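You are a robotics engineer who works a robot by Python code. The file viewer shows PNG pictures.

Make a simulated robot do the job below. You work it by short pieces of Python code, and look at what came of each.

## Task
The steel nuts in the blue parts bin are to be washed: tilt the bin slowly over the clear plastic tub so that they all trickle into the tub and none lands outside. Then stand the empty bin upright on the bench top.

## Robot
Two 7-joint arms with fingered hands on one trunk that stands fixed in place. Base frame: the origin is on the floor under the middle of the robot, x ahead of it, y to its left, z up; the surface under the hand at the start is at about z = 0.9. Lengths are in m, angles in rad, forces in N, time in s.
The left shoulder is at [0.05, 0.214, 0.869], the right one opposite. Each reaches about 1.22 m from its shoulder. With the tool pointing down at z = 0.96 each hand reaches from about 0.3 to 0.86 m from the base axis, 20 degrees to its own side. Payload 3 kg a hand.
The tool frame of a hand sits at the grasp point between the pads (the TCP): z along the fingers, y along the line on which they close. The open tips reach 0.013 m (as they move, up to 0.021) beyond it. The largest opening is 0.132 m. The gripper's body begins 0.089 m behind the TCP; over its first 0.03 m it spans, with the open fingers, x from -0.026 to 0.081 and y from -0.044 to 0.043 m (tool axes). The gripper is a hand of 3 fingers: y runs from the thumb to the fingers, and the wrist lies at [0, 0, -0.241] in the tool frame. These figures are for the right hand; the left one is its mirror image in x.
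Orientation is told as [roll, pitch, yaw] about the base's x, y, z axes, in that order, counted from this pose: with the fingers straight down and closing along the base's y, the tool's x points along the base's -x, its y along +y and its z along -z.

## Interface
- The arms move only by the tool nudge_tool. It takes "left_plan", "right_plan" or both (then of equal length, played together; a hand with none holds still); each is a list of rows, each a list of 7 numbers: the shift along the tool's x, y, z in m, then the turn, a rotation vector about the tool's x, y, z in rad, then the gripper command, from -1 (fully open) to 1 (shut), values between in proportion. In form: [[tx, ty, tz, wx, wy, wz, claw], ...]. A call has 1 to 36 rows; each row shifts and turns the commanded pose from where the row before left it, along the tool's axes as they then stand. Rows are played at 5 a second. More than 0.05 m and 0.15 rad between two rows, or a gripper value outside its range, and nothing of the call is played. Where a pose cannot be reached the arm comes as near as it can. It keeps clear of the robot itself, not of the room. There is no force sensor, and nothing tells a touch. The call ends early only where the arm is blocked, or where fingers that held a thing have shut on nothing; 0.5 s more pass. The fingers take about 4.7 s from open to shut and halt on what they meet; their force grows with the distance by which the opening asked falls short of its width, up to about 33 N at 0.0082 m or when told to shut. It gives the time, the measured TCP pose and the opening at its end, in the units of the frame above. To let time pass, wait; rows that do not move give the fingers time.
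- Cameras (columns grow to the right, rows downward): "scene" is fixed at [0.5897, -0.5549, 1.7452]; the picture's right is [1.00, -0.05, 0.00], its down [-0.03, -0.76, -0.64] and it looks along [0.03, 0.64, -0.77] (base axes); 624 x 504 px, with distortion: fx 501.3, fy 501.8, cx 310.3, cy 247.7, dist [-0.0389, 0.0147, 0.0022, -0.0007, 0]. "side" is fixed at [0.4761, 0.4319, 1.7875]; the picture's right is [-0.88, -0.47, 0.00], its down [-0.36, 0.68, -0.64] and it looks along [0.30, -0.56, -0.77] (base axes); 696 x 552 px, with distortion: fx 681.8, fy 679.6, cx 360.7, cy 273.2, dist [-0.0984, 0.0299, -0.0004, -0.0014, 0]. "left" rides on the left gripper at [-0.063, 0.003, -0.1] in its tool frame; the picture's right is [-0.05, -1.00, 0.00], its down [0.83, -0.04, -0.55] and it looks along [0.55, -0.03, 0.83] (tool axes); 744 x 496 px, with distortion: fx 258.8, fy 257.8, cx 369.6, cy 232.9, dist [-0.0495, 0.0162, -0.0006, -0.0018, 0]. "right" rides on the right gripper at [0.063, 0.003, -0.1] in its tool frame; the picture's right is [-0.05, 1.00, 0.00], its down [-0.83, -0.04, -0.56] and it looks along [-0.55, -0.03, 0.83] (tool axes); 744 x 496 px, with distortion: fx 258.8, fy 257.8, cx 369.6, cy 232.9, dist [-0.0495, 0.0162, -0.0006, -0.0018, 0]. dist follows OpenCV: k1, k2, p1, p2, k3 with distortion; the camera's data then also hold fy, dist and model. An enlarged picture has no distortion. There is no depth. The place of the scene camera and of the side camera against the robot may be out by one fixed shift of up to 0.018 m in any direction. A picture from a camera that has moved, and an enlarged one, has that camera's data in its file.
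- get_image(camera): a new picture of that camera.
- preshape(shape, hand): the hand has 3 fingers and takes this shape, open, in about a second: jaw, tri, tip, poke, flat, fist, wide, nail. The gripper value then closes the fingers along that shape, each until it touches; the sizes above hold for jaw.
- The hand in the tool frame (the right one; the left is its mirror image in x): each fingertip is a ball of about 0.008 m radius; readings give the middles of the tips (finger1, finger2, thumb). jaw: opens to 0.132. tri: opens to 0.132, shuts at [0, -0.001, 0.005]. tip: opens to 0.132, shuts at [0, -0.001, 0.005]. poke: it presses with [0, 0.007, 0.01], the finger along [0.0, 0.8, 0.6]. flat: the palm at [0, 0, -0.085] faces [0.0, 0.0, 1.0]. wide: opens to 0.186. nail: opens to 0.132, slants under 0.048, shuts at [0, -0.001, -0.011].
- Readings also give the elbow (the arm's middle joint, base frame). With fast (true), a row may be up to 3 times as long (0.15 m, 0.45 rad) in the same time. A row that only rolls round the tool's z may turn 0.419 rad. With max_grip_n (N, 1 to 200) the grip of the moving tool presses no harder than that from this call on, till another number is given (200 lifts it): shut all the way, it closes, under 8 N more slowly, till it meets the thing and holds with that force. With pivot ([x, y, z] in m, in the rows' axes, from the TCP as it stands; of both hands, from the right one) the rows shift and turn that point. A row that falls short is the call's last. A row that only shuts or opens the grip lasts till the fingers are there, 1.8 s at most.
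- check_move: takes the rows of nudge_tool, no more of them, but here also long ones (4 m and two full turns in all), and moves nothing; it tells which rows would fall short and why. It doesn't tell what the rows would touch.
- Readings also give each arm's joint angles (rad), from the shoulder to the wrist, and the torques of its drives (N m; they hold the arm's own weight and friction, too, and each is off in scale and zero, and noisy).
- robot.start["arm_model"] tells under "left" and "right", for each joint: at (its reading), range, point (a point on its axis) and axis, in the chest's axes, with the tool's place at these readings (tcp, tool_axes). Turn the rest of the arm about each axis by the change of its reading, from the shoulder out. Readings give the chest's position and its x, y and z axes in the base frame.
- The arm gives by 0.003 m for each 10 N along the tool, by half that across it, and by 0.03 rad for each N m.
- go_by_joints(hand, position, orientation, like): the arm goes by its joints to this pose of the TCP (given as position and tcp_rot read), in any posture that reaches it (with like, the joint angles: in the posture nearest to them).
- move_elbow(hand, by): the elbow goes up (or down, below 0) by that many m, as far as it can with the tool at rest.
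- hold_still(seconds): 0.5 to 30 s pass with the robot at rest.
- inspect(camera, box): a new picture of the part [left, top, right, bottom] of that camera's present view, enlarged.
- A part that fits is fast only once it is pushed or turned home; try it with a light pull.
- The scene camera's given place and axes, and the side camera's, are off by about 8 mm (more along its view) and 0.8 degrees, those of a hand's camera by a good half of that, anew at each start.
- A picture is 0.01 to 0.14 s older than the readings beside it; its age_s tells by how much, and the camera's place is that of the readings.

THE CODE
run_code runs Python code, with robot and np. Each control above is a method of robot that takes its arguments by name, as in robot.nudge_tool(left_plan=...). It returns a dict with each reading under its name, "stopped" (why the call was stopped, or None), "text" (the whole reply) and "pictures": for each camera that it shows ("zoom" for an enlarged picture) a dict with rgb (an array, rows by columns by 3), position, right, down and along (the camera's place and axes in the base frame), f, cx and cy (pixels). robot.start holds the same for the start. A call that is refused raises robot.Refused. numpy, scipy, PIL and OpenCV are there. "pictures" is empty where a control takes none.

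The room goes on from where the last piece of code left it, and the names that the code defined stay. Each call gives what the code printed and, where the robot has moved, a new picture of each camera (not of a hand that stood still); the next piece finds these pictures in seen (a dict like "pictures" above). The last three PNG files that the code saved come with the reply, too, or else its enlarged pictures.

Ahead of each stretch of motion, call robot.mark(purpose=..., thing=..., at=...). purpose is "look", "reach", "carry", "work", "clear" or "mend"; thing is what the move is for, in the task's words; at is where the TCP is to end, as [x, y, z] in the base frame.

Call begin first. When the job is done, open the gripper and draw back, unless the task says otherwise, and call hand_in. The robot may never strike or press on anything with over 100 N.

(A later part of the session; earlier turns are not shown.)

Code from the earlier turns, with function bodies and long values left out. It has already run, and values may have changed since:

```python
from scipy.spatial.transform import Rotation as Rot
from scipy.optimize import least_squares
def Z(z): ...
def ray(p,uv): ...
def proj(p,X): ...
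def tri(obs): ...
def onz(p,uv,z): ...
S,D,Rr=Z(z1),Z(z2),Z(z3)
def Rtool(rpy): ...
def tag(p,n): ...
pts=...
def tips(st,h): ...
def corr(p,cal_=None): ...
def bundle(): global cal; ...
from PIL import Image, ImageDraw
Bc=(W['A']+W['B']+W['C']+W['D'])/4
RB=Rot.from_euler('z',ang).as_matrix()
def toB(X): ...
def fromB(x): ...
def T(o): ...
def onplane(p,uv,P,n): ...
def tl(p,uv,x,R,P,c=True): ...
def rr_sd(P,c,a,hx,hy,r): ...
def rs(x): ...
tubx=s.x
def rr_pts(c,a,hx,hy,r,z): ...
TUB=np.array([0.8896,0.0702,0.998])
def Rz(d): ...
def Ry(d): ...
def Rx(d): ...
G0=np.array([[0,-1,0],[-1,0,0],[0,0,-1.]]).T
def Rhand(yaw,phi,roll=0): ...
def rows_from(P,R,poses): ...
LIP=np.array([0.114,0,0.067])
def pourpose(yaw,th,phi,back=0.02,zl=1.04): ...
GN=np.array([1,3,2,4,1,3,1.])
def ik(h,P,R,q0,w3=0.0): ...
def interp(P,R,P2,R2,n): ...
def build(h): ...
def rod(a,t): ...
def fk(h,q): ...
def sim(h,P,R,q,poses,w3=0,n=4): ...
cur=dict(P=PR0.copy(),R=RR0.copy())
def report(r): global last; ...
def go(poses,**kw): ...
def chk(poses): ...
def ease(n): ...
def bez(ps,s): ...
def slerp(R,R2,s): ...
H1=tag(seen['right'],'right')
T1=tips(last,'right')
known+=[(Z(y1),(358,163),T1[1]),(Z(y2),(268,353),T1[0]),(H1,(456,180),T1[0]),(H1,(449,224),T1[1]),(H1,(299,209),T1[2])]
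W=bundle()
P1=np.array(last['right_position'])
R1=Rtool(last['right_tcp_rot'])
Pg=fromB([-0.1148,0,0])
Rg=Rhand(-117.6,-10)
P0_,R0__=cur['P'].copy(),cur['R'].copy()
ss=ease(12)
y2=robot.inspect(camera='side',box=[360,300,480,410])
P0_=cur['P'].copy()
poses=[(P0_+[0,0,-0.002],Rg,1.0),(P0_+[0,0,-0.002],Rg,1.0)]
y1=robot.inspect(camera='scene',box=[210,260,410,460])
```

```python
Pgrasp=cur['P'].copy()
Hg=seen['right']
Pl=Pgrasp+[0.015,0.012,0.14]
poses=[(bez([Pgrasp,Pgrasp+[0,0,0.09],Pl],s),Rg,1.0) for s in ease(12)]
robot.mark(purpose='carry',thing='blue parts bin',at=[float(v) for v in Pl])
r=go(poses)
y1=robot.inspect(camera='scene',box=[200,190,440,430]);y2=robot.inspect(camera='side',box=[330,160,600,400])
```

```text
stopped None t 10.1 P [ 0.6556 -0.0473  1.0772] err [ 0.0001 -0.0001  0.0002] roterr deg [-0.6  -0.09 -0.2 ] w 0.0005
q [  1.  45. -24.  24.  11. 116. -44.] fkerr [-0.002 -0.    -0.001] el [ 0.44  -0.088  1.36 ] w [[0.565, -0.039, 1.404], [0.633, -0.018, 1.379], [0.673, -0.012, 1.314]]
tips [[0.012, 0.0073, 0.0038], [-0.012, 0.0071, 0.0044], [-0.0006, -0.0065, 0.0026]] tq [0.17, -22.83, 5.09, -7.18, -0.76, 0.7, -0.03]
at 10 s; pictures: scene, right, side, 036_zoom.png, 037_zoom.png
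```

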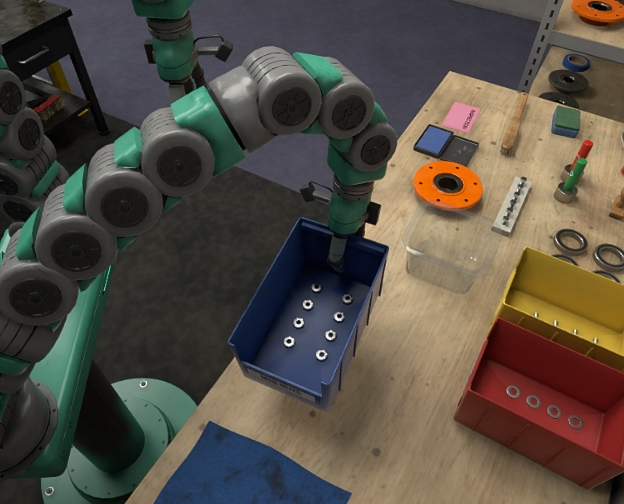

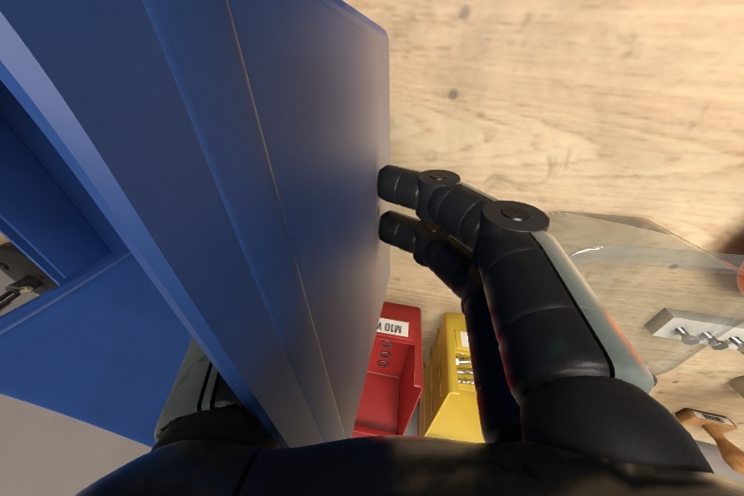

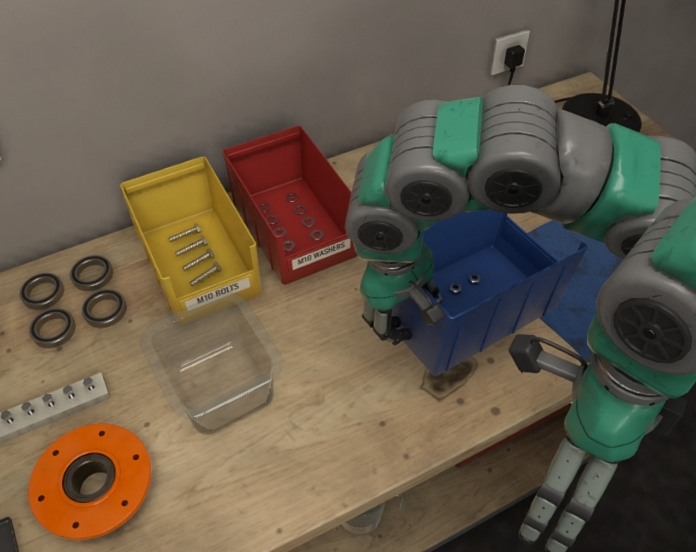

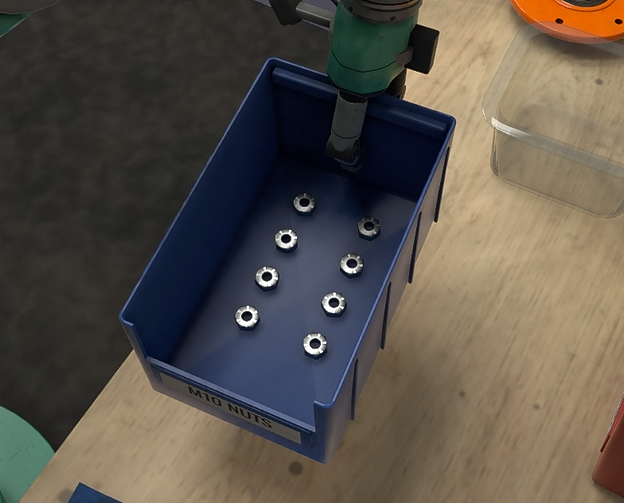

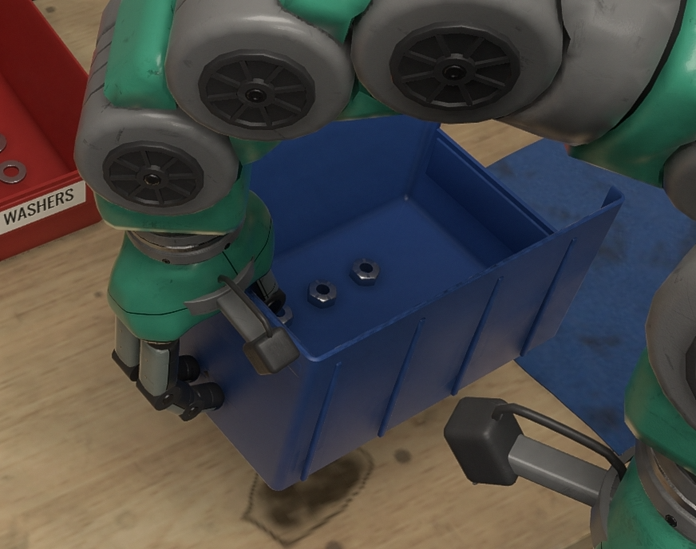

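```python
BM=dict(A=[-.115,-.072,.124],B=[-.115,.072,.124],C=[.1155,.072,.124],D=[.1155,-.072,.124],
 Ab=[-.111,-.070,0.001],Bb=[-.111,.070,0.001],Cb=[.1135,.069,0.001],Db=[.1135,-.069,0.001],
 lC=[.1145,.0615,.067],lD=[.1145,-.0615,.067],pC=[.1155,.062,.124],pD=[.1155,-.062,.124])
for i,x in enumerate([-.0695,-.0335,.002,.038]): BM[f'n{i}']=[x,.0278,.012];BM[f'm{i}']=[x,-.0279,.012]
EDG=['A B','B C','C pC','pC lC','lC lD','lD pD','pD D','D A','A Ab','B Bb','C Cb','D Db','Ab Bb','Bb Cb','Cb Db','Db Ab']
rel=dict(R=Rg.T@RB,t=Rg.T@(Bc-Pgrasp))
def fitbin(obs,draw=True):
    R0b=cur['R']@rel['R'];t0=cur['P']+cur['R']@rel['t'];pin=-rel['R'].T@rel['t']
    def un(x): 
        R=R0b@Rot.from_rotvec(x[3:]).as_matrix();return R,cur['P']+x[:3]-R@pin
    def f(x):
        R,t=un(x);r=[]
        for p,d in obs:
            for k,uv in d.items(): r+=list((proj(corr(p),R@BM[k]+t)[0]-uv)/2)
        return np.r_[r,x[:3]/0.01]
    s=least_squares(f,np.zeros(6),loss='soft_l1');R,t=un(s.x)
    print('res',np.abs(s.fun).max().round(2),'shift',s.x[:3],'rot change deg',np.degrees(s.x[3:]).round(1))
    rel['R']=cur['R'].T@R;rel['t']=cur['R'].T@(t-cur['P'])
    print('yaw',np.degrees(np.arctan2(-R[0,1],R[1,1])).round(1),'tilt',np.degrees(np.arctan2(-R[2,0],R[2,2])).round(1),'roll',np.degrees(np.arcsin(R[2,1])).round(1),'tcp in bin',-rel['R'].T@rel['t'],'lip',R@LIP+t,'lowest',min((R@v+t)[2] for v in BM.values()).round(4))
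    return R,t
def draw(p,R,t,fn):
    im=Image.fromarray(p['rgb']);d=ImageDraw.Draw(im)
    for e in EDG: d.line([tuple(u) for u in proj(corr(p),[R@BM[k]+t for k in e.split()])],fill='red')
    d.line([tuple(u) for u in proj(corr(p),rr_pts(tubx[1:3],tubx[3],.067,.0725,.022,.998))],fill='green')
    im.save(fn)
a,b=tag(Z(y1),'scene'),tag(Z(y2),'side')
Rb,tb=fitbin([(a,dict(A=(271,59),B=(454,118),C=(331,406),D=(121,317),n0=(369,226),n1=(352,263),n2=(334,302),n3=(315,343),m0=(304,202),m1=(286,238),m2=(267,276),m3=(247,316))),(b,dict(A=(314,360),D=(622,196),n2=(322,291),n3=(366,269),Ab=(277,489)))])
q=np.array(last['right_joint angles'])
for yaw in (-130,-140):
  for th in (5,15,25,35,45,55,65,75,85):
    Rb_=Rz(yaw)@Ry(th);Rh=Rb_@rel['R'].T
    zl=1.025+0.067*np.cos(np.radians(th))
    for sh in np.arange(-0.02,0.5,0.02):
        lip=np.array([*TUB[:2],zl])+sh*Rz(yaw)[:,0];t=lip-Rb_@LIP;P=t-Rh@rel['t']
        qq,e=ik('right',P,Rh,q,0.05)
        if e<0.0005: print(yaw,th,'lip short by',round(sh,2),P.round(3),np.degrees(qq*GN).round());break
```

```text
res 1.09 shift [ 0.0003  0.0003 -0.0002] rot change deg [-0.2  4.9  0.1]
yaw -117.4 tilt 4.9 roll -0.2 tcp in bin [-0.1144 -0.0002  0.0366] lip [ 0.5498 -0.2517  1.0879] lowest 1.022
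-130 25 lip short by 0.46 [ 0.735 -0.114  1.155] [  2.  48.  -7.   9.  13. 115. -40.]
-130 35 lip short by 0.4 [ 0.764 -0.079  1.186] [  1.  50.  -4.   4.  19. 110. -38.]
-130 45 lip short by 0.32 [ 0.801 -0.035  1.212] [ -2.  55.  -2.  -6.  23. 107. -35.]
-130 55 lip short by 0.24 [0.835 0.006 1.233] [ -3.  57.  -1.  -7.  28.  98. -33.]
-130 65 lip short by 0.16 [0.866 0.043 1.247] [ -3.  56.  -2.   1.  34.  83. -36.]
-130 75 lip short by 0.06 [0.908 0.092 1.255] [ -7.  64.  -1.  -8.  38.  75. -35.]
-130 85 lip short by -0.02 [0.935 0.124 1.256] [ -5.  63.  -4.   5.  48.  58. -45.]
-140 15 lip short by 0.48 [ 0.697 -0.091  1.119] [ -2.  46. -10.  18.   7. 115. -28.]
-140 25 lip short by 0.42 [ 0.736 -0.058  1.155] [ -3.  50.  -7.   7.  11. 114. -25.]
-140 35 lip short by 0.36 [ 0.77  -0.03   1.186] [ -4.  51.  -5.   2.  14. 108. -24.]
-140 45 lip short by 0.28 [0.815 0.008 1.212] [ -9.  59.  -1. -13.  16. 107. -22.]
-140 55 lip short by 0.22 [0.84  0.029 1.233] [ -5.  51.  -5.   6.  22.  87. -24.]
-140 65 lip short by 0.12 [0.893 0.073 1.247] [-11.  63.   0. -13.  22.  84. -22.]
-140 75 lip short by 0.04 [0.927 0.101 1.255] [ -8.  61.  -4.  -1.  28.  65. -26.]
-140 85 lip short by -0.02 [0.943 0.115 1.256] [ -7.  54.  -6.  22.  43.  43. -41.]
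at 10 s; pictures: none, as the robot has not moved
```

```python
from scipy.interpolate import PchipInterpolator
K=np.array([[-10,*cur['P'],-117.6],[0,.682,-.040,1.115,-121],[10,.71,-.030,1.152,-125],[20,.741,-.015,1.184,-128],[30,.774,.004,1.212,-131],[40,.81,.027,1.235,-133],[50,.848,.053,1.25,-135],[60,.888,.08,1.258,-135],[70,.918,.101,1.262,-135],[75,.922,.103,1.263,-135]])
sp=PchipInterpolator(K[:,0],K[:,1:])
def carry(phi): v=sp(phi);return (v[:3],Rhand(v[3],phi),1.0)
poses=[carry(p) for p in np.arange(-5,76,5)]
GB=-rel['R'].T@rel['t']
for th,phi in((92,85),(95,95),(100,105),(104,115),(110,125),(115,132),(120,137),(125,142),(130,147)): poses.append((*pourpose(-135,th,phi),1.0))
sim('right',cur['P'],cur['R'],q,poses,n=1);chk(poses)
```

```text
[  1.  46. -20.  19.  12. 116. -42.] 0.0 up [ 0.27 -0.18  1.25] el [ 0.44 -0.1   1.37] w1 [ 0.57 -0.06  1.42] w2 [ 0.64 -0.04  1.4 ] w3 [ 0.68 -0.03  1.34]
[  1.  46. -18.  17.  14. 115. -41.] 0.0 up [ 0.27 -0.18  1.25] el [ 0.45 -0.12  1.37] w1 [ 0.57 -0.08  1.43] w2 [ 0.64 -0.05  1.42] w3 [ 0.68 -0.04  1.36]
[  1.  46. -15.  15.  15. 114. -39.] 0.0 up [ 0.27 -0.19  1.25] el [ 0.45 -0.13  1.38] w1 [ 0.57 -0.09  1.44] w2 [ 0.64 -0.07  1.43] w3 [ 0.68 -0.05  1.37]
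[  0.  46. -13.  13.  17. 112. -38.] 0.0 up [ 0.27 -0.19  1.25] el [ 0.45 -0.14  1.38] w1 [ 0.57 -0.11  1.45] w2 [ 0.64 -0.09  1.44] w3 [ 0.69 -0.06  1.39]
[  0.  46. -11.  12.  19. 109. -36.] 0.0 up [ 0.27 -0.19  1.25] el [ 0.45 -0.15  1.38] w1 [ 0.56 -0.12  1.46] w2 [ 0.64 -0.1   1.45] w3 [ 0.69 -0.07  1.4 ]
[  0.  46. -10.  12.  21. 106. -35.] 0.0 up [ 0.27 -0.19  1.25] el [ 0.45 -0.16  1.39] w1 [ 0.57 -0.13  1.46] w2 [ 0.64 -0.11  1.46] w3 [ 0.69 -0.08  1.41]
[  0.  46.  -9.  12.  23. 101. -34.] 0.0 up [ 0.27 -0.2   1.25] el [ 0.45 -0.16  1.39] w1 [ 0.57 -0.14  1.46] w2 [ 0.64 -0.11  1.46] w3 [ 0.69 -0.08  1.42]
[ -0.  45.  -8.  14.  25.  96. -33.] 0.0 up [ 0.27 -0.2   1.25] el [ 0.45 -0.16  1.39] w1 [ 0.57 -0.14  1.46] w2 [ 0.64 -0.12  1.46] w3 [ 0.69 -0.09  1.42]
[ -0.  45.  -8.  15.  27.  91. -33.] 0.0 up [ 0.27 -0.2   1.25] el [ 0.45 -0.17  1.39] w1 [ 0.57 -0.15  1.46] w2 [ 0.64 -0.12  1.46] w3 [ 0.7  -0.09  1.42]
[ -1.  45.  -8.  16.  30.  85. -33.] 0.0 up [ 0.27 -0.2   1.25] el [ 0.45 -0.17  1.38] w1 [ 0.57 -0.15  1.45] w2 [ 0.64 -0.12  1.45] w3 [ 0.7  -0.09  1.42]
[ -1.  45.  -8.  19.  32.  78. -34.] 0.0 up [ 0.27 -0.2   1.25] el [ 0.45 -0.16  1.38] w1 [ 0.58 -0.14  1.44] w2 [ 0.65 -0.12  1.44] w3 [ 0.71 -0.08  1.41]
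[ -1.  46.  -7.  21.  34.  71. -35.] 0.0 up [ 0.27 -0.19  1.25] el [ 0.46 -0.16  1.37] w1 [ 0.58 -0.14  1.43] w2 [ 0.66 -0.11  1.43] w3 [ 0.72 -0.08  1.41]
[ -2.  47.  -7.  22.  37.  65. -37.] 0.0 up [ 0.27 -0.19  1.25] el [ 0.47 -0.16  1.36] w1 [ 0.6  -0.14  1.41] w2 [ 0.67 -0.11  1.42] w3 [ 0.73 -0.07  1.39]
[ -3.  49.  -6.  23.  41.  59. -41.] 0.0 up [ 0.28 -0.19  1.24] el [ 0.47 -0.15  1.35] w1 [ 0.61 -0.13  1.4 ] w2 [ 0.68 -0.11  1.4 ] w3 [ 0.74 -0.07  1.38]
[ -4.  50.  -6.  25.  45.  53. -45.] 0.0 up [ 0.29 -0.19  1.24] el [ 0.48 -0.15  1.34] w1 [ 0.62 -0.13  1.38] w2 [ 0.69 -0.1   1.38] w3 [ 0.75 -0.06  1.36]
[ -5.  50.  -5.  29.  52.  47. -52.] 0.0 up [ 0.29 -0.18  1.23] el [ 0.49 -0.15  1.33] w1 [ 0.62 -0.13  1.36] w2 [ 0.69 -0.1   1.36] w3 [ 0.76 -0.06  1.34]
[ -8.  48.  -1.  37.  62.  41. -65.] 0.0 up [ 0.28 -0.18  1.24] el [ 0.48 -0.15  1.33] w1 [ 0.62 -0.13  1.34] w2 [ 0.69 -0.1   1.34] w3 [ 0.76 -0.06  1.33]
[-18.  45.  15.  50.  79.  36. -93.] 0.0 up [ 0.27 -0.17  1.25] el [ 0.48 -0.16  1.32] w1 [ 0.62 -0.14  1.31] w2 [ 0.69 -0.11  1.3 ] w3 [ 0.75 -0.07  1.29]
[ -29.   43.   33.   56.   92.   39. -119.] 0.0 up [ 0.26 -0.17  1.25] el [ 0.47 -0.17  1.29] w1 [ 0.61 -0.15  1.26] w2 [ 0.68 -0.12  1.25] w3 [ 0.74 -0.08  1.25]
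[ -35.   42.   47.   61.  100.   47. -137.] 0.0 up [ 0.25 -0.18  1.24] el [ 0.47 -0.19  1.26] w1 [ 0.6  -0.16  1.21] w2 [ 0.67 -0.13  1.2 ] w3 [ 0.73 -0.09  1.21]
[ -39.   44.   55.   62.  106.   58. -146.] 0.0 up [ 0.26 -0.17  1.23] el [ 0.48 -0.19  1.23] w1 [ 0.6  -0.16  1.17] w2 [ 0.67 -0.13  1.16] w3 [ 0.73 -0.09  1.17]
[ -42.   47.   61.   62.  110.   71. -152.] 0.0 up [ 0.26 -0.16  1.21] el [ 0.48 -0.19  1.19] w1 [ 0.6  -0.16  1.12] w2 [ 0.67 -0.13  1.11] w3 [ 0.73 -0.09  1.13]
[ -44.   50.   64.   62.  113.   81. -153.] 0.0 up [ 0.27 -0.16  1.2 ] el [ 0.48 -0.19  1.16] w1 [ 0.6  -0.16  1.09] w2 [ 0.67 -0.13  1.08] w3 [ 0.73 -0.09  1.1 ]
[ -45.   52.   67.   62.  115.   88. -154.] 0.0 up [ 0.27 -0.15  1.19] el [ 0.48 -0.19  1.15] w1 [ 0.6  -0.16  1.06] w2 [ 0.66 -0.13  1.05] w3 [ 0.73 -0.09  1.08]
[ -45.   55.   68.   62.  117.   96. -155.] 0.0 up [ 0.27 -0.15  1.18] el [ 0.49 -0.18  1.13] w1 [ 0.59 -0.16  1.04] w2 [ 0.66 -0.13  1.03] w3 [ 0.72 -0.1   1.05]
[ -46.   59.   69.   62.  121.  103. -154.] 0.0 up [ 0.28 -0.14  1.17] el [ 0.49 -0.17  1.11] w1 [ 0.59 -0.16  1.01] w2 [ 0.66 -0.13  1.  ] w3 [ 0.72 -0.1   1.03]
every row is in reach
right fingertips at the last pose, as now bent (base frame): [[0.805, 0.003, 1.242], [0.822, -0.014, 1.241], [0.821, 0.003, 1.233]]
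at 10 s; pictures: scene, side
```

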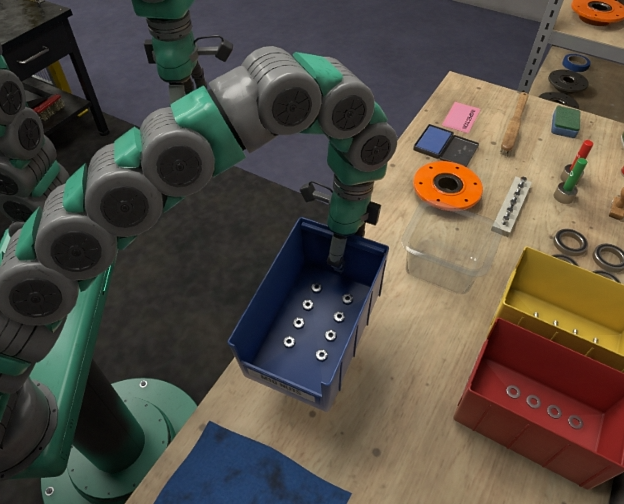

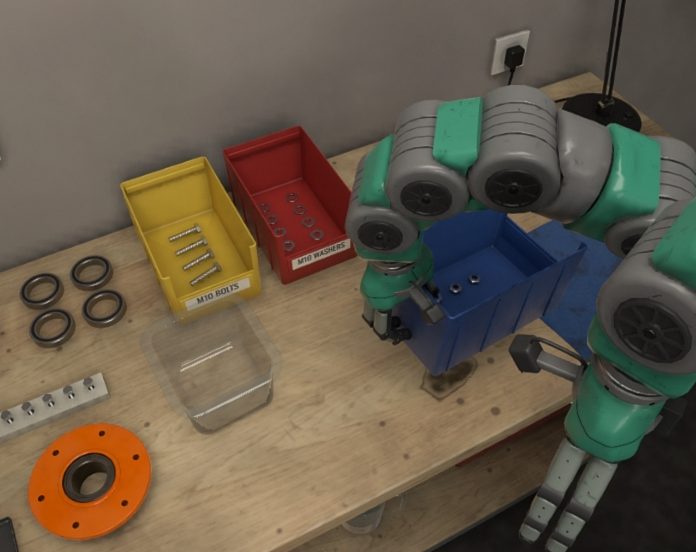

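```python
def trap(n,k=3):
    v=np.minimum(1,np.minimum(np.arange(1,n+1),np.arange(n,0,-1))/(k+1));return np.cumsum(v)/v.sum()
poses=[carry(-10+35*s) for s in trap(28)]
robot.mark(purpose='carry',thing='blue parts bin',at=[float(v) for v in carry(65)[0]])
r=go(poses)
y1=robot.inspect(camera='scene',box=[280,130,520,370]);y2=robot.inspect(camera='side',box=[180,120,450,360])
```

```text
stopped None t 16.2 P [ 0.7572 -0.0066  1.1978] err [ 0.     -0.0006 -0.0008] roterr deg [-0.04  0.04 -0.22] w 0.0005
q [ -4.  46.  -5.  14.  20. 101. -35.] fkerr [-0.     0.002 -0.   ] el [ 0.446 -0.157  1.389] w [[0.566, -0.137, 1.461], [0.637, -0.113, 1.459], [0.693, -0.084, 1.416]]
tips [[0.012, 0.0073, 0.0038], [-0.0122, 0.0066, 0.0043], [0.0007, -0.0083, 0.0034]] tq [0.62, -26.84, 2.71, -8.16, 0.69, -1.66, 0.05]
at 16 s; pictures: scene, right, side, 042_zoom.png, 043_zoom.png
```

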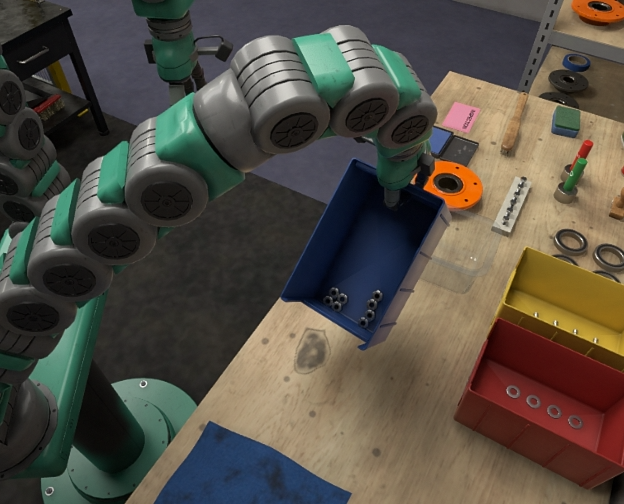

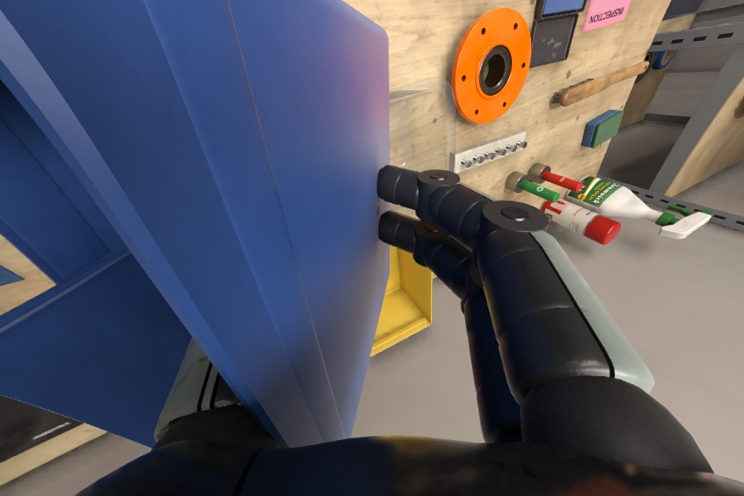

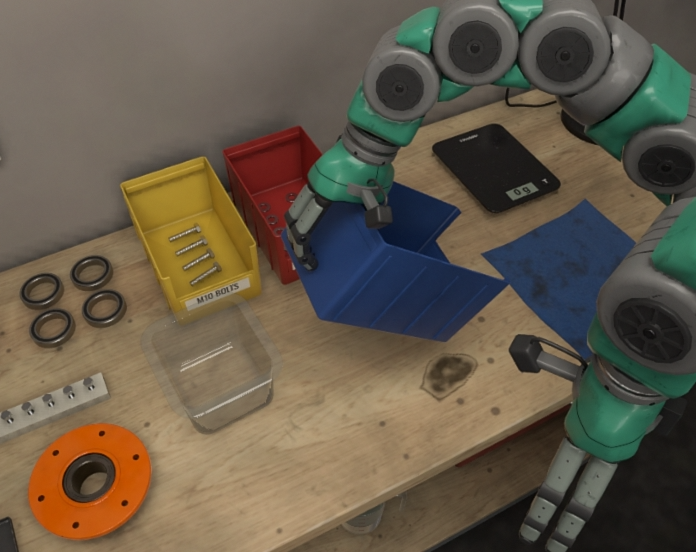

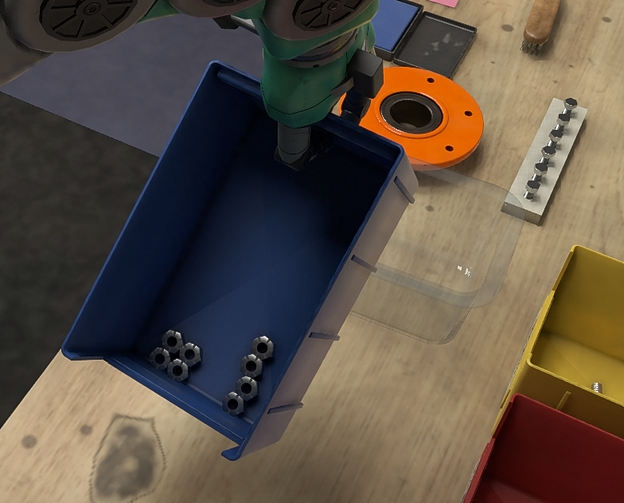

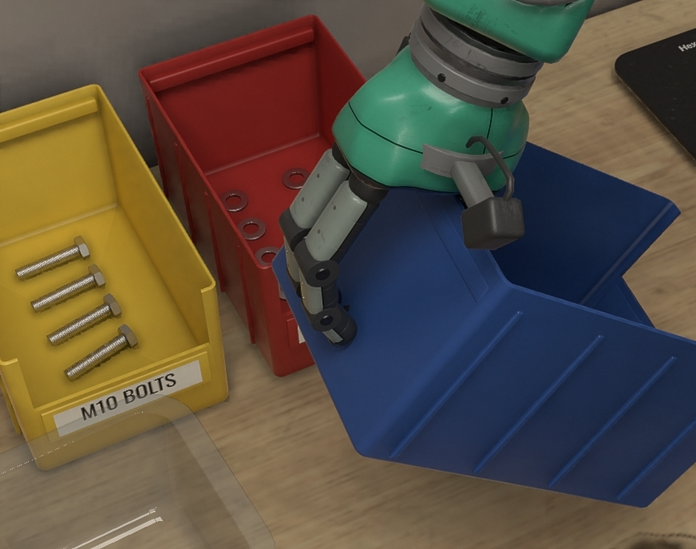

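```python
a,b=tag(Z(y1),'scene'),tag(Z(y2),'side')
Rb,tb=fitbin([(a,dict(A=(214,61),B=(402,148),C=(235,458),D=(63,353))),(b,dict(A=(506,284),C=(678,209),Ab=(360,453),Db=(642,505),lC=(622,276)))])
for uv in [(159,357),(173,340),(190,353),(177,369),(233,403),(246,387),(252,365),(262,346)]:
    print((onplane(a,uv,Rb@[0,0,.012]+tb,Rb[:,2])-tb)@Rb)
def binpose(P,R): return R@rel['R'],P+R@rel['t']
RY=Rz(-135)
for phi in (40,50,55,60,65,70,75):
    R_,t_=binpose(*carry(phi)[:2]);print(phi,(R_@LIP+t_-TUB)@RY,min((R_@v+t_)[2] for v in BM.values()))
poses=[carry(25+43*s) for s in trap(26)]
assert min(min((binpose(*p[:2])[0]@v+binpose(*p[:2])[1])[2] for v in BM.values()) for p in poses)>1.012
r=go(poses)
y1=robot.inspect(camera='scene',box=[370,40,610,280]);y2=robot.inspect(camera='side',box=[0,170,320,450])
```

```text
res 3.84 shift [ 0.0017 -0.0011 -0.0008] rot change deg [ 1.1 -0.8 -0.5]
yaw -130.4 tilt 39.1 roll 0.5 tcp in bin [-0.1147 -0.0021  0.0374] lip [ 0.6325 -0.1575  1.0773] lowest 1.0259
[ 0.1025 -0.0434  0.012 ]
[ 0.0848 -0.0398  0.012 ]
[ 0.0867 -0.0222  0.012 ]
[ 0.1031 -0.0254  0.012 ]
[0.1028 0.0275 0.012 ]
[0.0868 0.0305 0.012 ]
[0.0696 0.0264 0.012 ]
[0.0529 0.0262 0.012 ]
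40 [ 0.2448 -0.0198  0.0691] 1.0285445242748623
50 [ 0.1681 -0.0168  0.0592] 1.0287444837692923
55 [ 0.1265 -0.0121  0.0536] 1.0284829260045643
60 [ 0.0853 -0.0077  0.0482] 1.0284874216809892
65 [ 0.045  -0.004   0.0434] 1.0292116159934714
70 [ 0.0111 -0.0013  0.0396] 1.031004400541968
75 [-0.0129  0.0001  0.0368] 1.033800053035698
stopped None t 21.9 P [0.9139 0.1004 1.2599] err [-0.0006  0.0016 -0.0015] roterr deg [ 0.22 -0.1  -0.15] w 0.0003
q [-15.  50.   8.  26.  41.  50. -49.] fkerr [0.    0.001 0.006] el [ 0.485 -0.141  1.334] w [[0.621, -0.122, 1.367], [0.692, -0.096, 1.369], [0.755, -0.056, 1.355]]
tips [[0.012, 0.0058, 0.0041], [-0.0122, 0.0066, 0.0043], [0.0007, -0.0083, 0.0034]] tq [0.4, -31.72, -0.33, -14.58, 1.93, -2.7, -0.05]
at 22 s; pictures: scene, right, side, 046_zoom.png, 047_zoom.png
```

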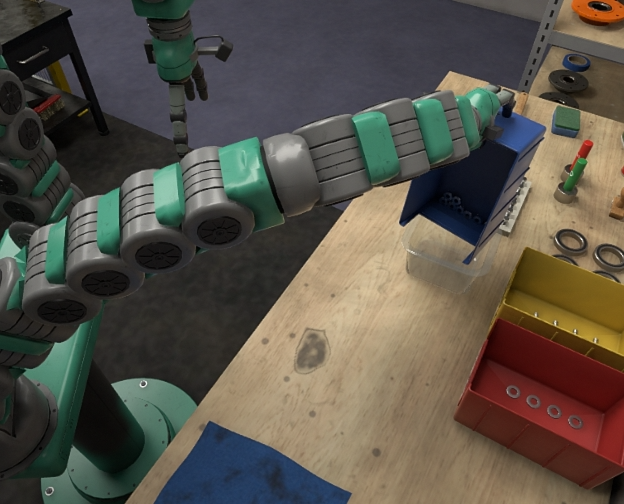

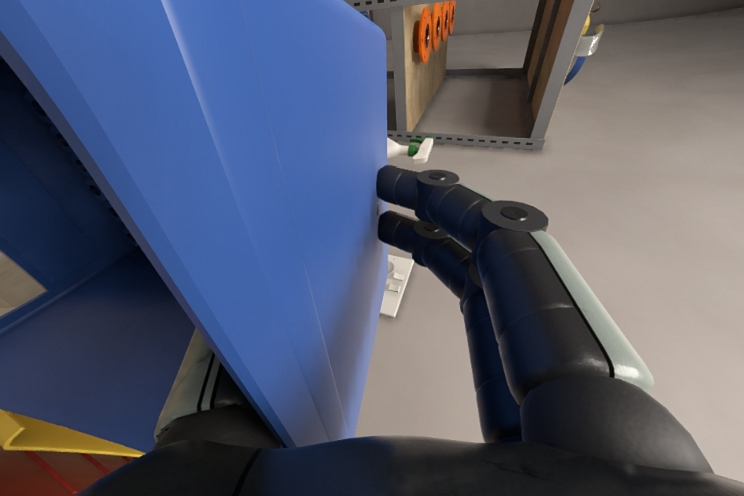

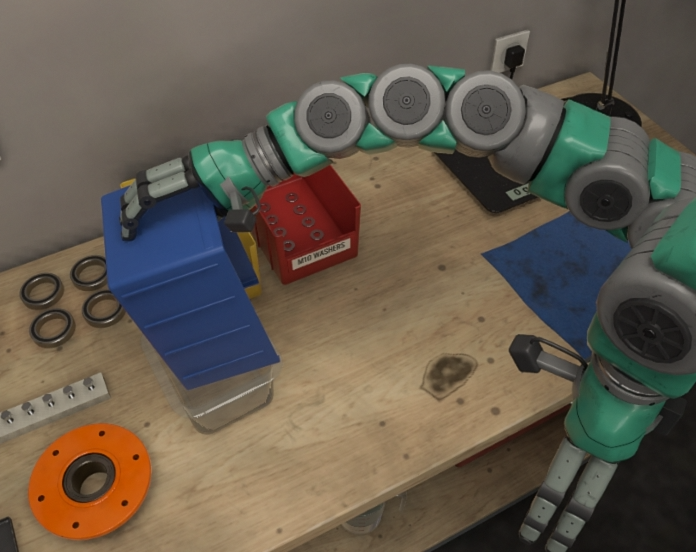

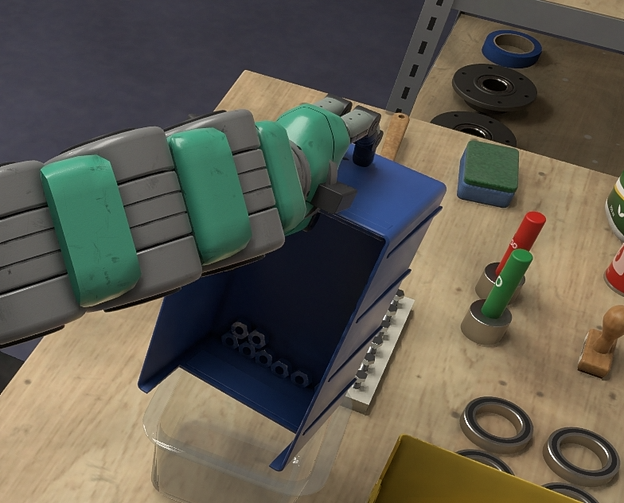

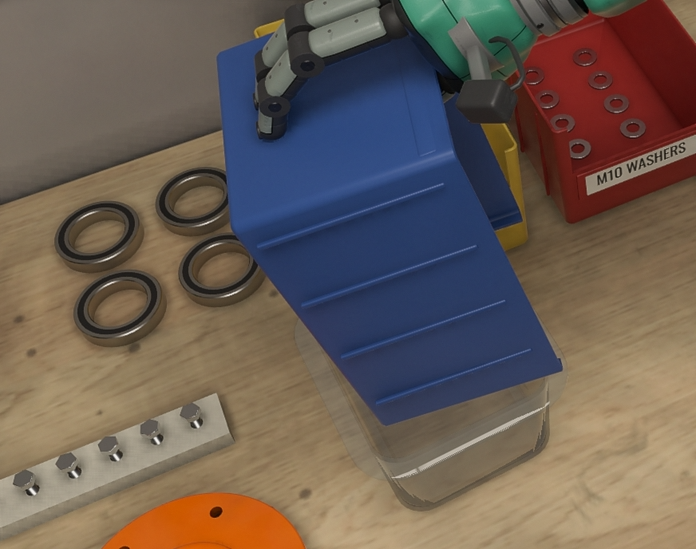

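```python
a,b=tag(Z(y1),'scene'),tag(Z(y2),'side')
Rb,tb=fitbin([(a,dict(B=(387,239),C=(281,469),D=(140,389),Bb=(444,187))),(b,dict(A=(455,159),D=(560,370),Ab=(233,226),Db=(385,423),Bb=(219,55)))])
print('lip rel tub',(Rb@LIP+tb-TUB)@RY)
y3=robot.inspect(camera='scene',box=[395,170,515,290]);c=tag(Z(y3),'scene')
def bright(p,g=0.55): return (255*(p['rgb']/255.)**g).astype('u1')
c2=dict(c);c2['rgb']=bright(c)
draw(c2,Rb,tb,'t0.png');draw(b,Rb,tb,'t1.png')
for uv in [(229,340),(246,348),(263,358),(280,368),(301,379),(239,329),(256,339)]:
    print((onplane(a,uv,Rb@[0,0,.012]+tb,Rb[:,2])-tb)@Rb)
```

```text
res 3.27 shift [-0.0002  0.0022 -0.0018] rot change deg [-0.6 -1.7  0.6]
yaw -135.1 tilt 80.4 roll 0.3 tcp in bin [-0.1162 -0.0004  0.0391] lip [0.8688 0.0511 1.0391] lowest 1.0282
lip rel tub [ 0.0282 -0.0012  0.0411]
[ 0.1027 -0.0478  0.012 ]
[ 0.1014 -0.0295  0.012 ]
[ 0.1021 -0.0108  0.012 ]
[0.1029 0.0077 0.012 ]
[0.1024 0.0296 0.012 ]
[ 0.0863 -0.0423  0.012 ]
[ 0.0871 -0.0236  0.012 ]
at 22 s; pictures: t0.png, t1.png
```

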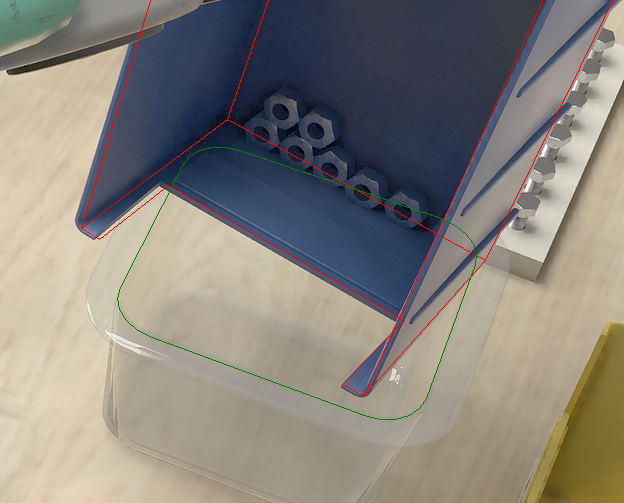

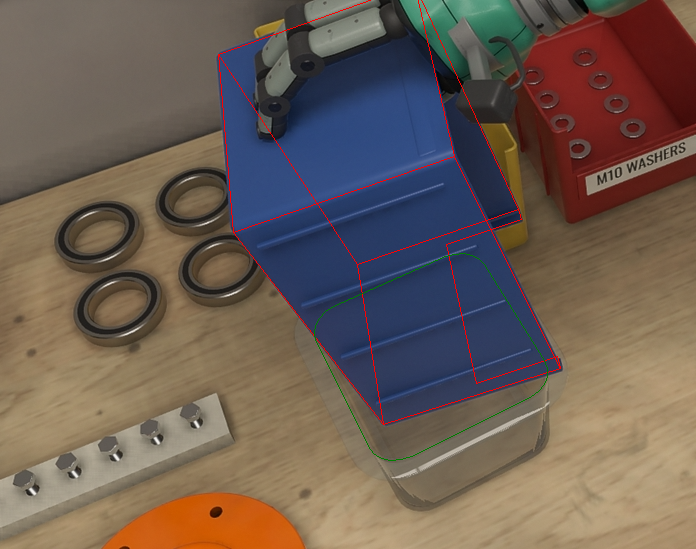

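```python
y4=robot.inspect(camera='right',box=[0,60,240,330]);h=tag(Z(y4),'right');h2=dict(h);h2['rgb']=bright(h,0.4)
im=Image.fromarray(h2['rgb']);d=ImageDraw.Draw(im)
for yy in (-.048,-.03,-.011,.008,.03,.045,.06):
    u=proj(corr(h),Rb@[.1025,yy,.012]+tb)[0];d.ellipse([u[0]-1,u[1]-1,u[0]+1,u[1]+1],fill='red');d.text((u[0]+25,u[1]-15),str(yy),fill='red')
im.save('t0.png')
```

```text
at 22 s; pictures: t0.png
```

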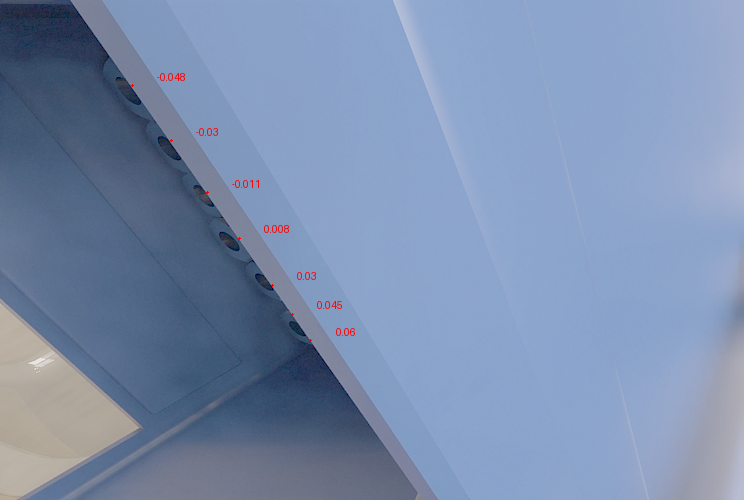

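```python
PIN=np.array([-0.1150,0,0.0335])   # pinch point in the bin frame
def pour(th,dl,rho=20,yaw=-135,f=-0.028,yref=0.016,clear=0.014,l=0.0):
    Rb_=Rz(yaw)@Ry(th)@Rz(-rho);ref=np.array([0.114,yref,0.067])
    t=TUB+Rz(yaw)@[f,l,0]-Rb_@ref
    t[2]+=TUB[2]+clear-min((Rb_@v+t)[2] for v in BM.values())
    Rh=Rb_@Ry(-dl)@G0
    return (Rb_@PIN+t-Rh@[0,0,0.004],Rh,1.0)
q=np.array(last['right_joint angles'])
print(pour(80.4,12.4,0,f=0.028,yref=0,clear=0.03)[0],cur['P'])
for seq in ([(84,11,7),(87,10,14),(90,9,20),(95,8,20),(100,8,20),(105,8,20),(110,8,20),(115,8,20),(120,8,20),(125,8,20),(130,8,20),(135,8,20)],
            [(84,11,7),(87,10,14),(90,9,20),(95,4,20),(100,-2,20),(105,-8,20),(110,-14,20),(115,-17,20),(120,-17,20),(125,-17,20),(130,-17,20)]):
    poses=[pour(*s) for s in seq];print([p[0].round(3).tolist() for p in poses])
    sim('right',cur['P'],cur['R'],q,poses,n=1);chk(poses)
```

```text
[0.9175 0.0981 1.2602] [0.9145 0.0988 1.2614]
[[0.956, 0.119, 1.25], [0.967, 0.091, 1.253], [0.975, 0.066, 1.254], [0.961, 0.052, 1.26], [0.948, 0.039, 1.265], [0.934, 0.025, 1.268], [0.92, 0.011, 1.269], [0.907, -0.002, 1.268], [0.894, -0.015, 1.265], [0.882, -0.027, 1.26], [0.87, -0.039, 1.253], [0.858, -0.051, 1.244]]
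[-14.  62.   6.   9.  47.  52. -42.] 0.0 up [ 0.32 -0.16  1.19] el [ 0.53 -0.13  1.27] w1 [ 0.66 -0.12  1.32] w2 [ 0.73 -0.09  1.33] w3 [ 0.8  -0.05  1.32]
[-14.  63.  10.  11.  55.  52. -44.] 0.0 up [ 0.32 -0.17  1.18] el [ 0.54 -0.16  1.26] w1 [ 0.67 -0.15  1.3 ] w2 [ 0.74 -0.12  1.31] w3 [ 0.81 -0.08  1.31]
[-15.  63.  15.  14.  62.  52. -47.] 0.0 up [ 0.33 -0.17  1.18] el [ 0.54 -0.17  1.25] w1 [ 0.68 -0.17  1.28] w2 [ 0.75 -0.15  1.29] w3 [ 0.82 -0.11  1.29]
[-25.  58.  30.  25.  68.  50. -63.] 0.0 up [ 0.3  -0.16  1.2 ] el [ 0.52 -0.18  1.26] w1 [ 0.66 -0.18  1.27] w2 [ 0.73 -0.17  1.27] w3 [ 0.8  -0.13  1.27]
[-31.  54.  40.  31.  72.  51. -74.] 0.0 up [ 0.29 -0.16  1.21] el [ 0.51 -0.19  1.26] w1 [ 0.65 -0.2   1.25] w2 [ 0.72 -0.18  1.25] w3 [ 0.79 -0.14  1.25]
[-36.  51.  49.  35.  76.  52. -84.] 0.0 up [ 0.28 -0.16  1.21] el [ 0.49 -0.2   1.25] w1 [ 0.63 -0.21  1.23] w2 [ 0.71 -0.19  1.23] w3 [ 0.77 -0.15  1.24]
[-40.  49.  57.  37.  79.  55. -92.] 0.0 up [ 0.27 -0.16  1.21] el [ 0.48 -0.21  1.24] w1 [ 0.62 -0.22  1.21] w2 [ 0.7  -0.2   1.21] w3 [ 0.76 -0.16  1.22]
[-43.  47.  63.  39.  81.  58. -99.] 0.0 up [ 0.26 -0.17  1.21] el [ 0.48 -0.22  1.22] w1 [ 0.61 -0.23  1.19] w2 [ 0.69 -0.21  1.19] w3 [ 0.75 -0.17  1.2 ]
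[ -45.   46.   69.   41.   84.   63. -105.] 0.0 up [ 0.26 -0.17  1.21] el [ 0.47 -0.23  1.2 ] w1 [ 0.61 -0.24  1.16] w2 [ 0.68 -0.22  1.16] w3 [ 0.74 -0.18  1.17]
[ -45.   46.   72.   44.   88.   68. -111.] 0.0 up [ 0.26 -0.17  1.2 ] el [ 0.47 -0.24  1.19] w1 [ 0.6  -0.24  1.14] w2 [ 0.67 -0.22  1.13] w3 [ 0.74 -0.19  1.15]
[ -42.   47.   72.   50.   93.   74. -117.] 0.0 up [ 0.26 -0.18  1.2 ] el [ 0.47 -0.25  1.17] w1 [ 0.6  -0.25  1.11] w2 [ 0.67 -0.23  1.11] w3 [ 0.73 -0.19  1.12]
[ -40.   49.   72.   54.   98.   81. -122.] 0.0 up [ 0.27 -0.18  1.19] el [ 0.47 -0.25  1.16] w1 [ 0.6  -0.25  1.09] w2 [ 0.67 -0.23  1.08] w3 [ 0.73 -0.19  1.1 ]
every row is in reach
right fingertips at the last pose, as now bent (base frame): [[0.85, -0.046, 1.253], [0.87, -0.058, 1.247], [0.861, -0.043, 1.239]]
[[0.956, 0.119, 1.25], [0.967, 0.091, 1.253], [0.975, 0.066, 1.254], [0.961, 0.052, 1.26], [0.948, 0.039, 1.264], [0.934, 0.025, 1.267], [0.92, 0.012, 1.267], [0.907, -0.001, 1.266], [0.894, -0.014, 1.263], [0.882, -0.026, 1.258], [0.87, -0.038, 1.252]]
[-14.  62.   6.   9.  47.  52. -42.] 0.0 up [ 0.32 -0.16  1.19] el [ 0.53 -0.13  1.27] w1 [ 0.66 -0.12  1.32] w2 [ 0.73 -0.09  1.33] w3 [ 0.8  -0.05  1.32]
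[-14.  63.  10.  11.  55.  52. -44.] 0.0 up [ 0.32 -0.17  1.18] el [ 0.54 -0.16  1.26] w1 [ 0.67 -0.15  1.3 ] w2 [ 0.74 -0.12  1.31] w3 [ 0.81 -0.08  1.31]
[-15.  63.  15.  14.  62.  52. -47.] 0.0 up [ 0.33 -0.17  1.18] el [ 0.54 -0.17  1.25] w1 [ 0.68 -0.17  1.28] w2 [ 0.75 -0.15  1.29] w3 [ 0.82 -0.11  1.29]
[-31.  57.  38.  26.  71.  49. -70.] 0.0 up [ 0.3  -0.15  1.2 ] el [ 0.51 -0.17  1.25] w1 [ 0.66 -0.18  1.25] w2 [ 0.73 -0.16  1.25] w3 [ 0.79 -0.12  1.25]
[-44.  55.  56.  28.  82.  50. -87.] 0.0 up [ 0.28 -0.13  1.19] el [ 0.5  -0.17  1.22] w1 [ 0.64 -0.18  1.21] w2 [ 0.71 -0.16  1.21] w3 [ 0.78 -0.13  1.21]
[ -52.   56.   67.   27.   95.   56. -100.] 0.0 up [ 0.27 -0.12  1.18] el [ 0.49 -0.16  1.18] w1 [ 0.63 -0.17  1.16] w2 [ 0.7  -0.16  1.16] w3 [ 0.77 -0.12  1.17]
[ -56.   60.   72.   28.  110.   64. -110.] 0.0 up [ 0.27 -0.1   1.16] el [ 0.49 -0.15  1.15] w1 [ 0.62 -0.16  1.11] w2 [ 0.7  -0.14  1.11] w3 [ 0.76 -0.12  1.14]
[ -56.   62.   72.   33.  120.   72. -116.] 0.0 up [ 0.27 -0.1   1.16] el [ 0.49 -0.14  1.13] w1 [ 0.62 -0.15  1.08] w2 [ 0.7  -0.14  1.08] w3 [ 0.76 -0.11  1.11]
[ -55.   63.   72.   37.  125.   79. -119.] 0.0 up [ 0.27 -0.1   1.15] el [ 0.49 -0.15  1.12] w1 [ 0.62 -0.15  1.06] w2 [ 0.69 -0.14  1.06] w3 [ 0.76 -0.11  1.09]
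[ -54.   65.   72.   38.  130.   85. -120.] 0.0 up [ 0.28 -0.1   1.15] el [ 0.49 -0.14  1.11] w1 [ 0.62 -0.15  1.04] w2 [ 0.69 -0.14  1.04] w3 [ 0.76 -0.12  1.07]
[ -54.   68.   71.   40.  136.   92. -120.] 0.0 up [ 0.28 -0.09  1.14] el [ 0.5  -0.14  1.09] w1 [ 0.62 -0.14  1.02] w2 [ 0.69 -0.14  1.02] w3 [ 0.76 -0.12  1.05]
every row is in reach
right fingertips at the last pose, as now bent (base frame): [[0.86, -0.035, 1.261], [0.88, -0.047, 1.254], [0.874, -0.03, 1.25]]
at 22 s; pictures: scene, side
```

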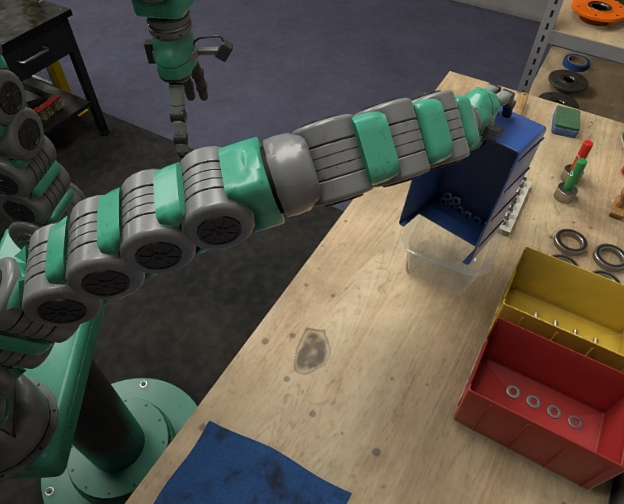

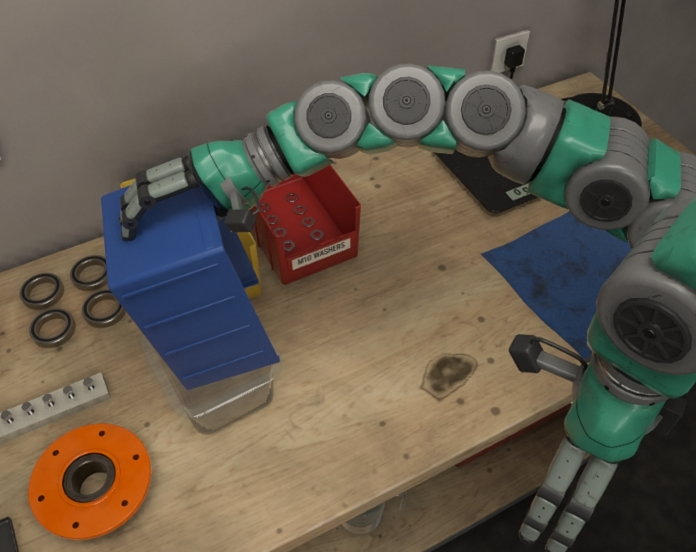

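```python
def to(pose,n,k=3):
    P0_,R0__=cur['P'].copy(),cur['R'].copy()
    return [(P0_+(pose[0]-P0_)*s,slerp(R0__,pose[1],s),pose[2]) for s in trap(n,k)]
tgt=pour(92,9,20,f=-0.022,clear=0.02)
robot.mark(purpose='work',thing='blue parts bin',at=[float(v) for v in pour(120,5)[0]])
r=go(to(tgt,18))
def look():
    global a,b,c
    a=tag(Z(robot.inspect(camera='scene',box=[390,90,624,300])),'scene');b=tag(Z(robot.inspect(camera='side',box=[0,130,340,450])),'side')
    c=tag(Z(robot.inspect(camera='scene',box=[395,180,515,300])),'scene')
    for i,p in enumerate((a,b,c)): Image.fromarray(bright(p,0.65)).save(f't{i}.png')
look()
```

```text
stopped None t 25.9 P [0.9654 0.0564 1.2632] err [-0.0001  0.0001  0.0005] roterr deg [ 0.1  -0.04 -0.22] w 0.0002
q [-23.  61.  26.  16.  61.  53. -52.] fkerr [-0.001  0.003 -0.002] el [ 0.529 -0.172  1.259] w [[0.668, -0.178, 1.284], [0.741, -0.159, 1.29], [0.805, -0.12, 1.289]]
tips [[0.0115, 0.005, 0.0048], [-0.0115, 0.0073, 0.0049], [-0.0004, -0.0064, 0.003]] tq [0.25, -32.8, -3.12, -12.98, 2.9, -1.4, 0.06]
at 26 s; pictures: scene, right, side, t0.png, t1.png, t2.png
```

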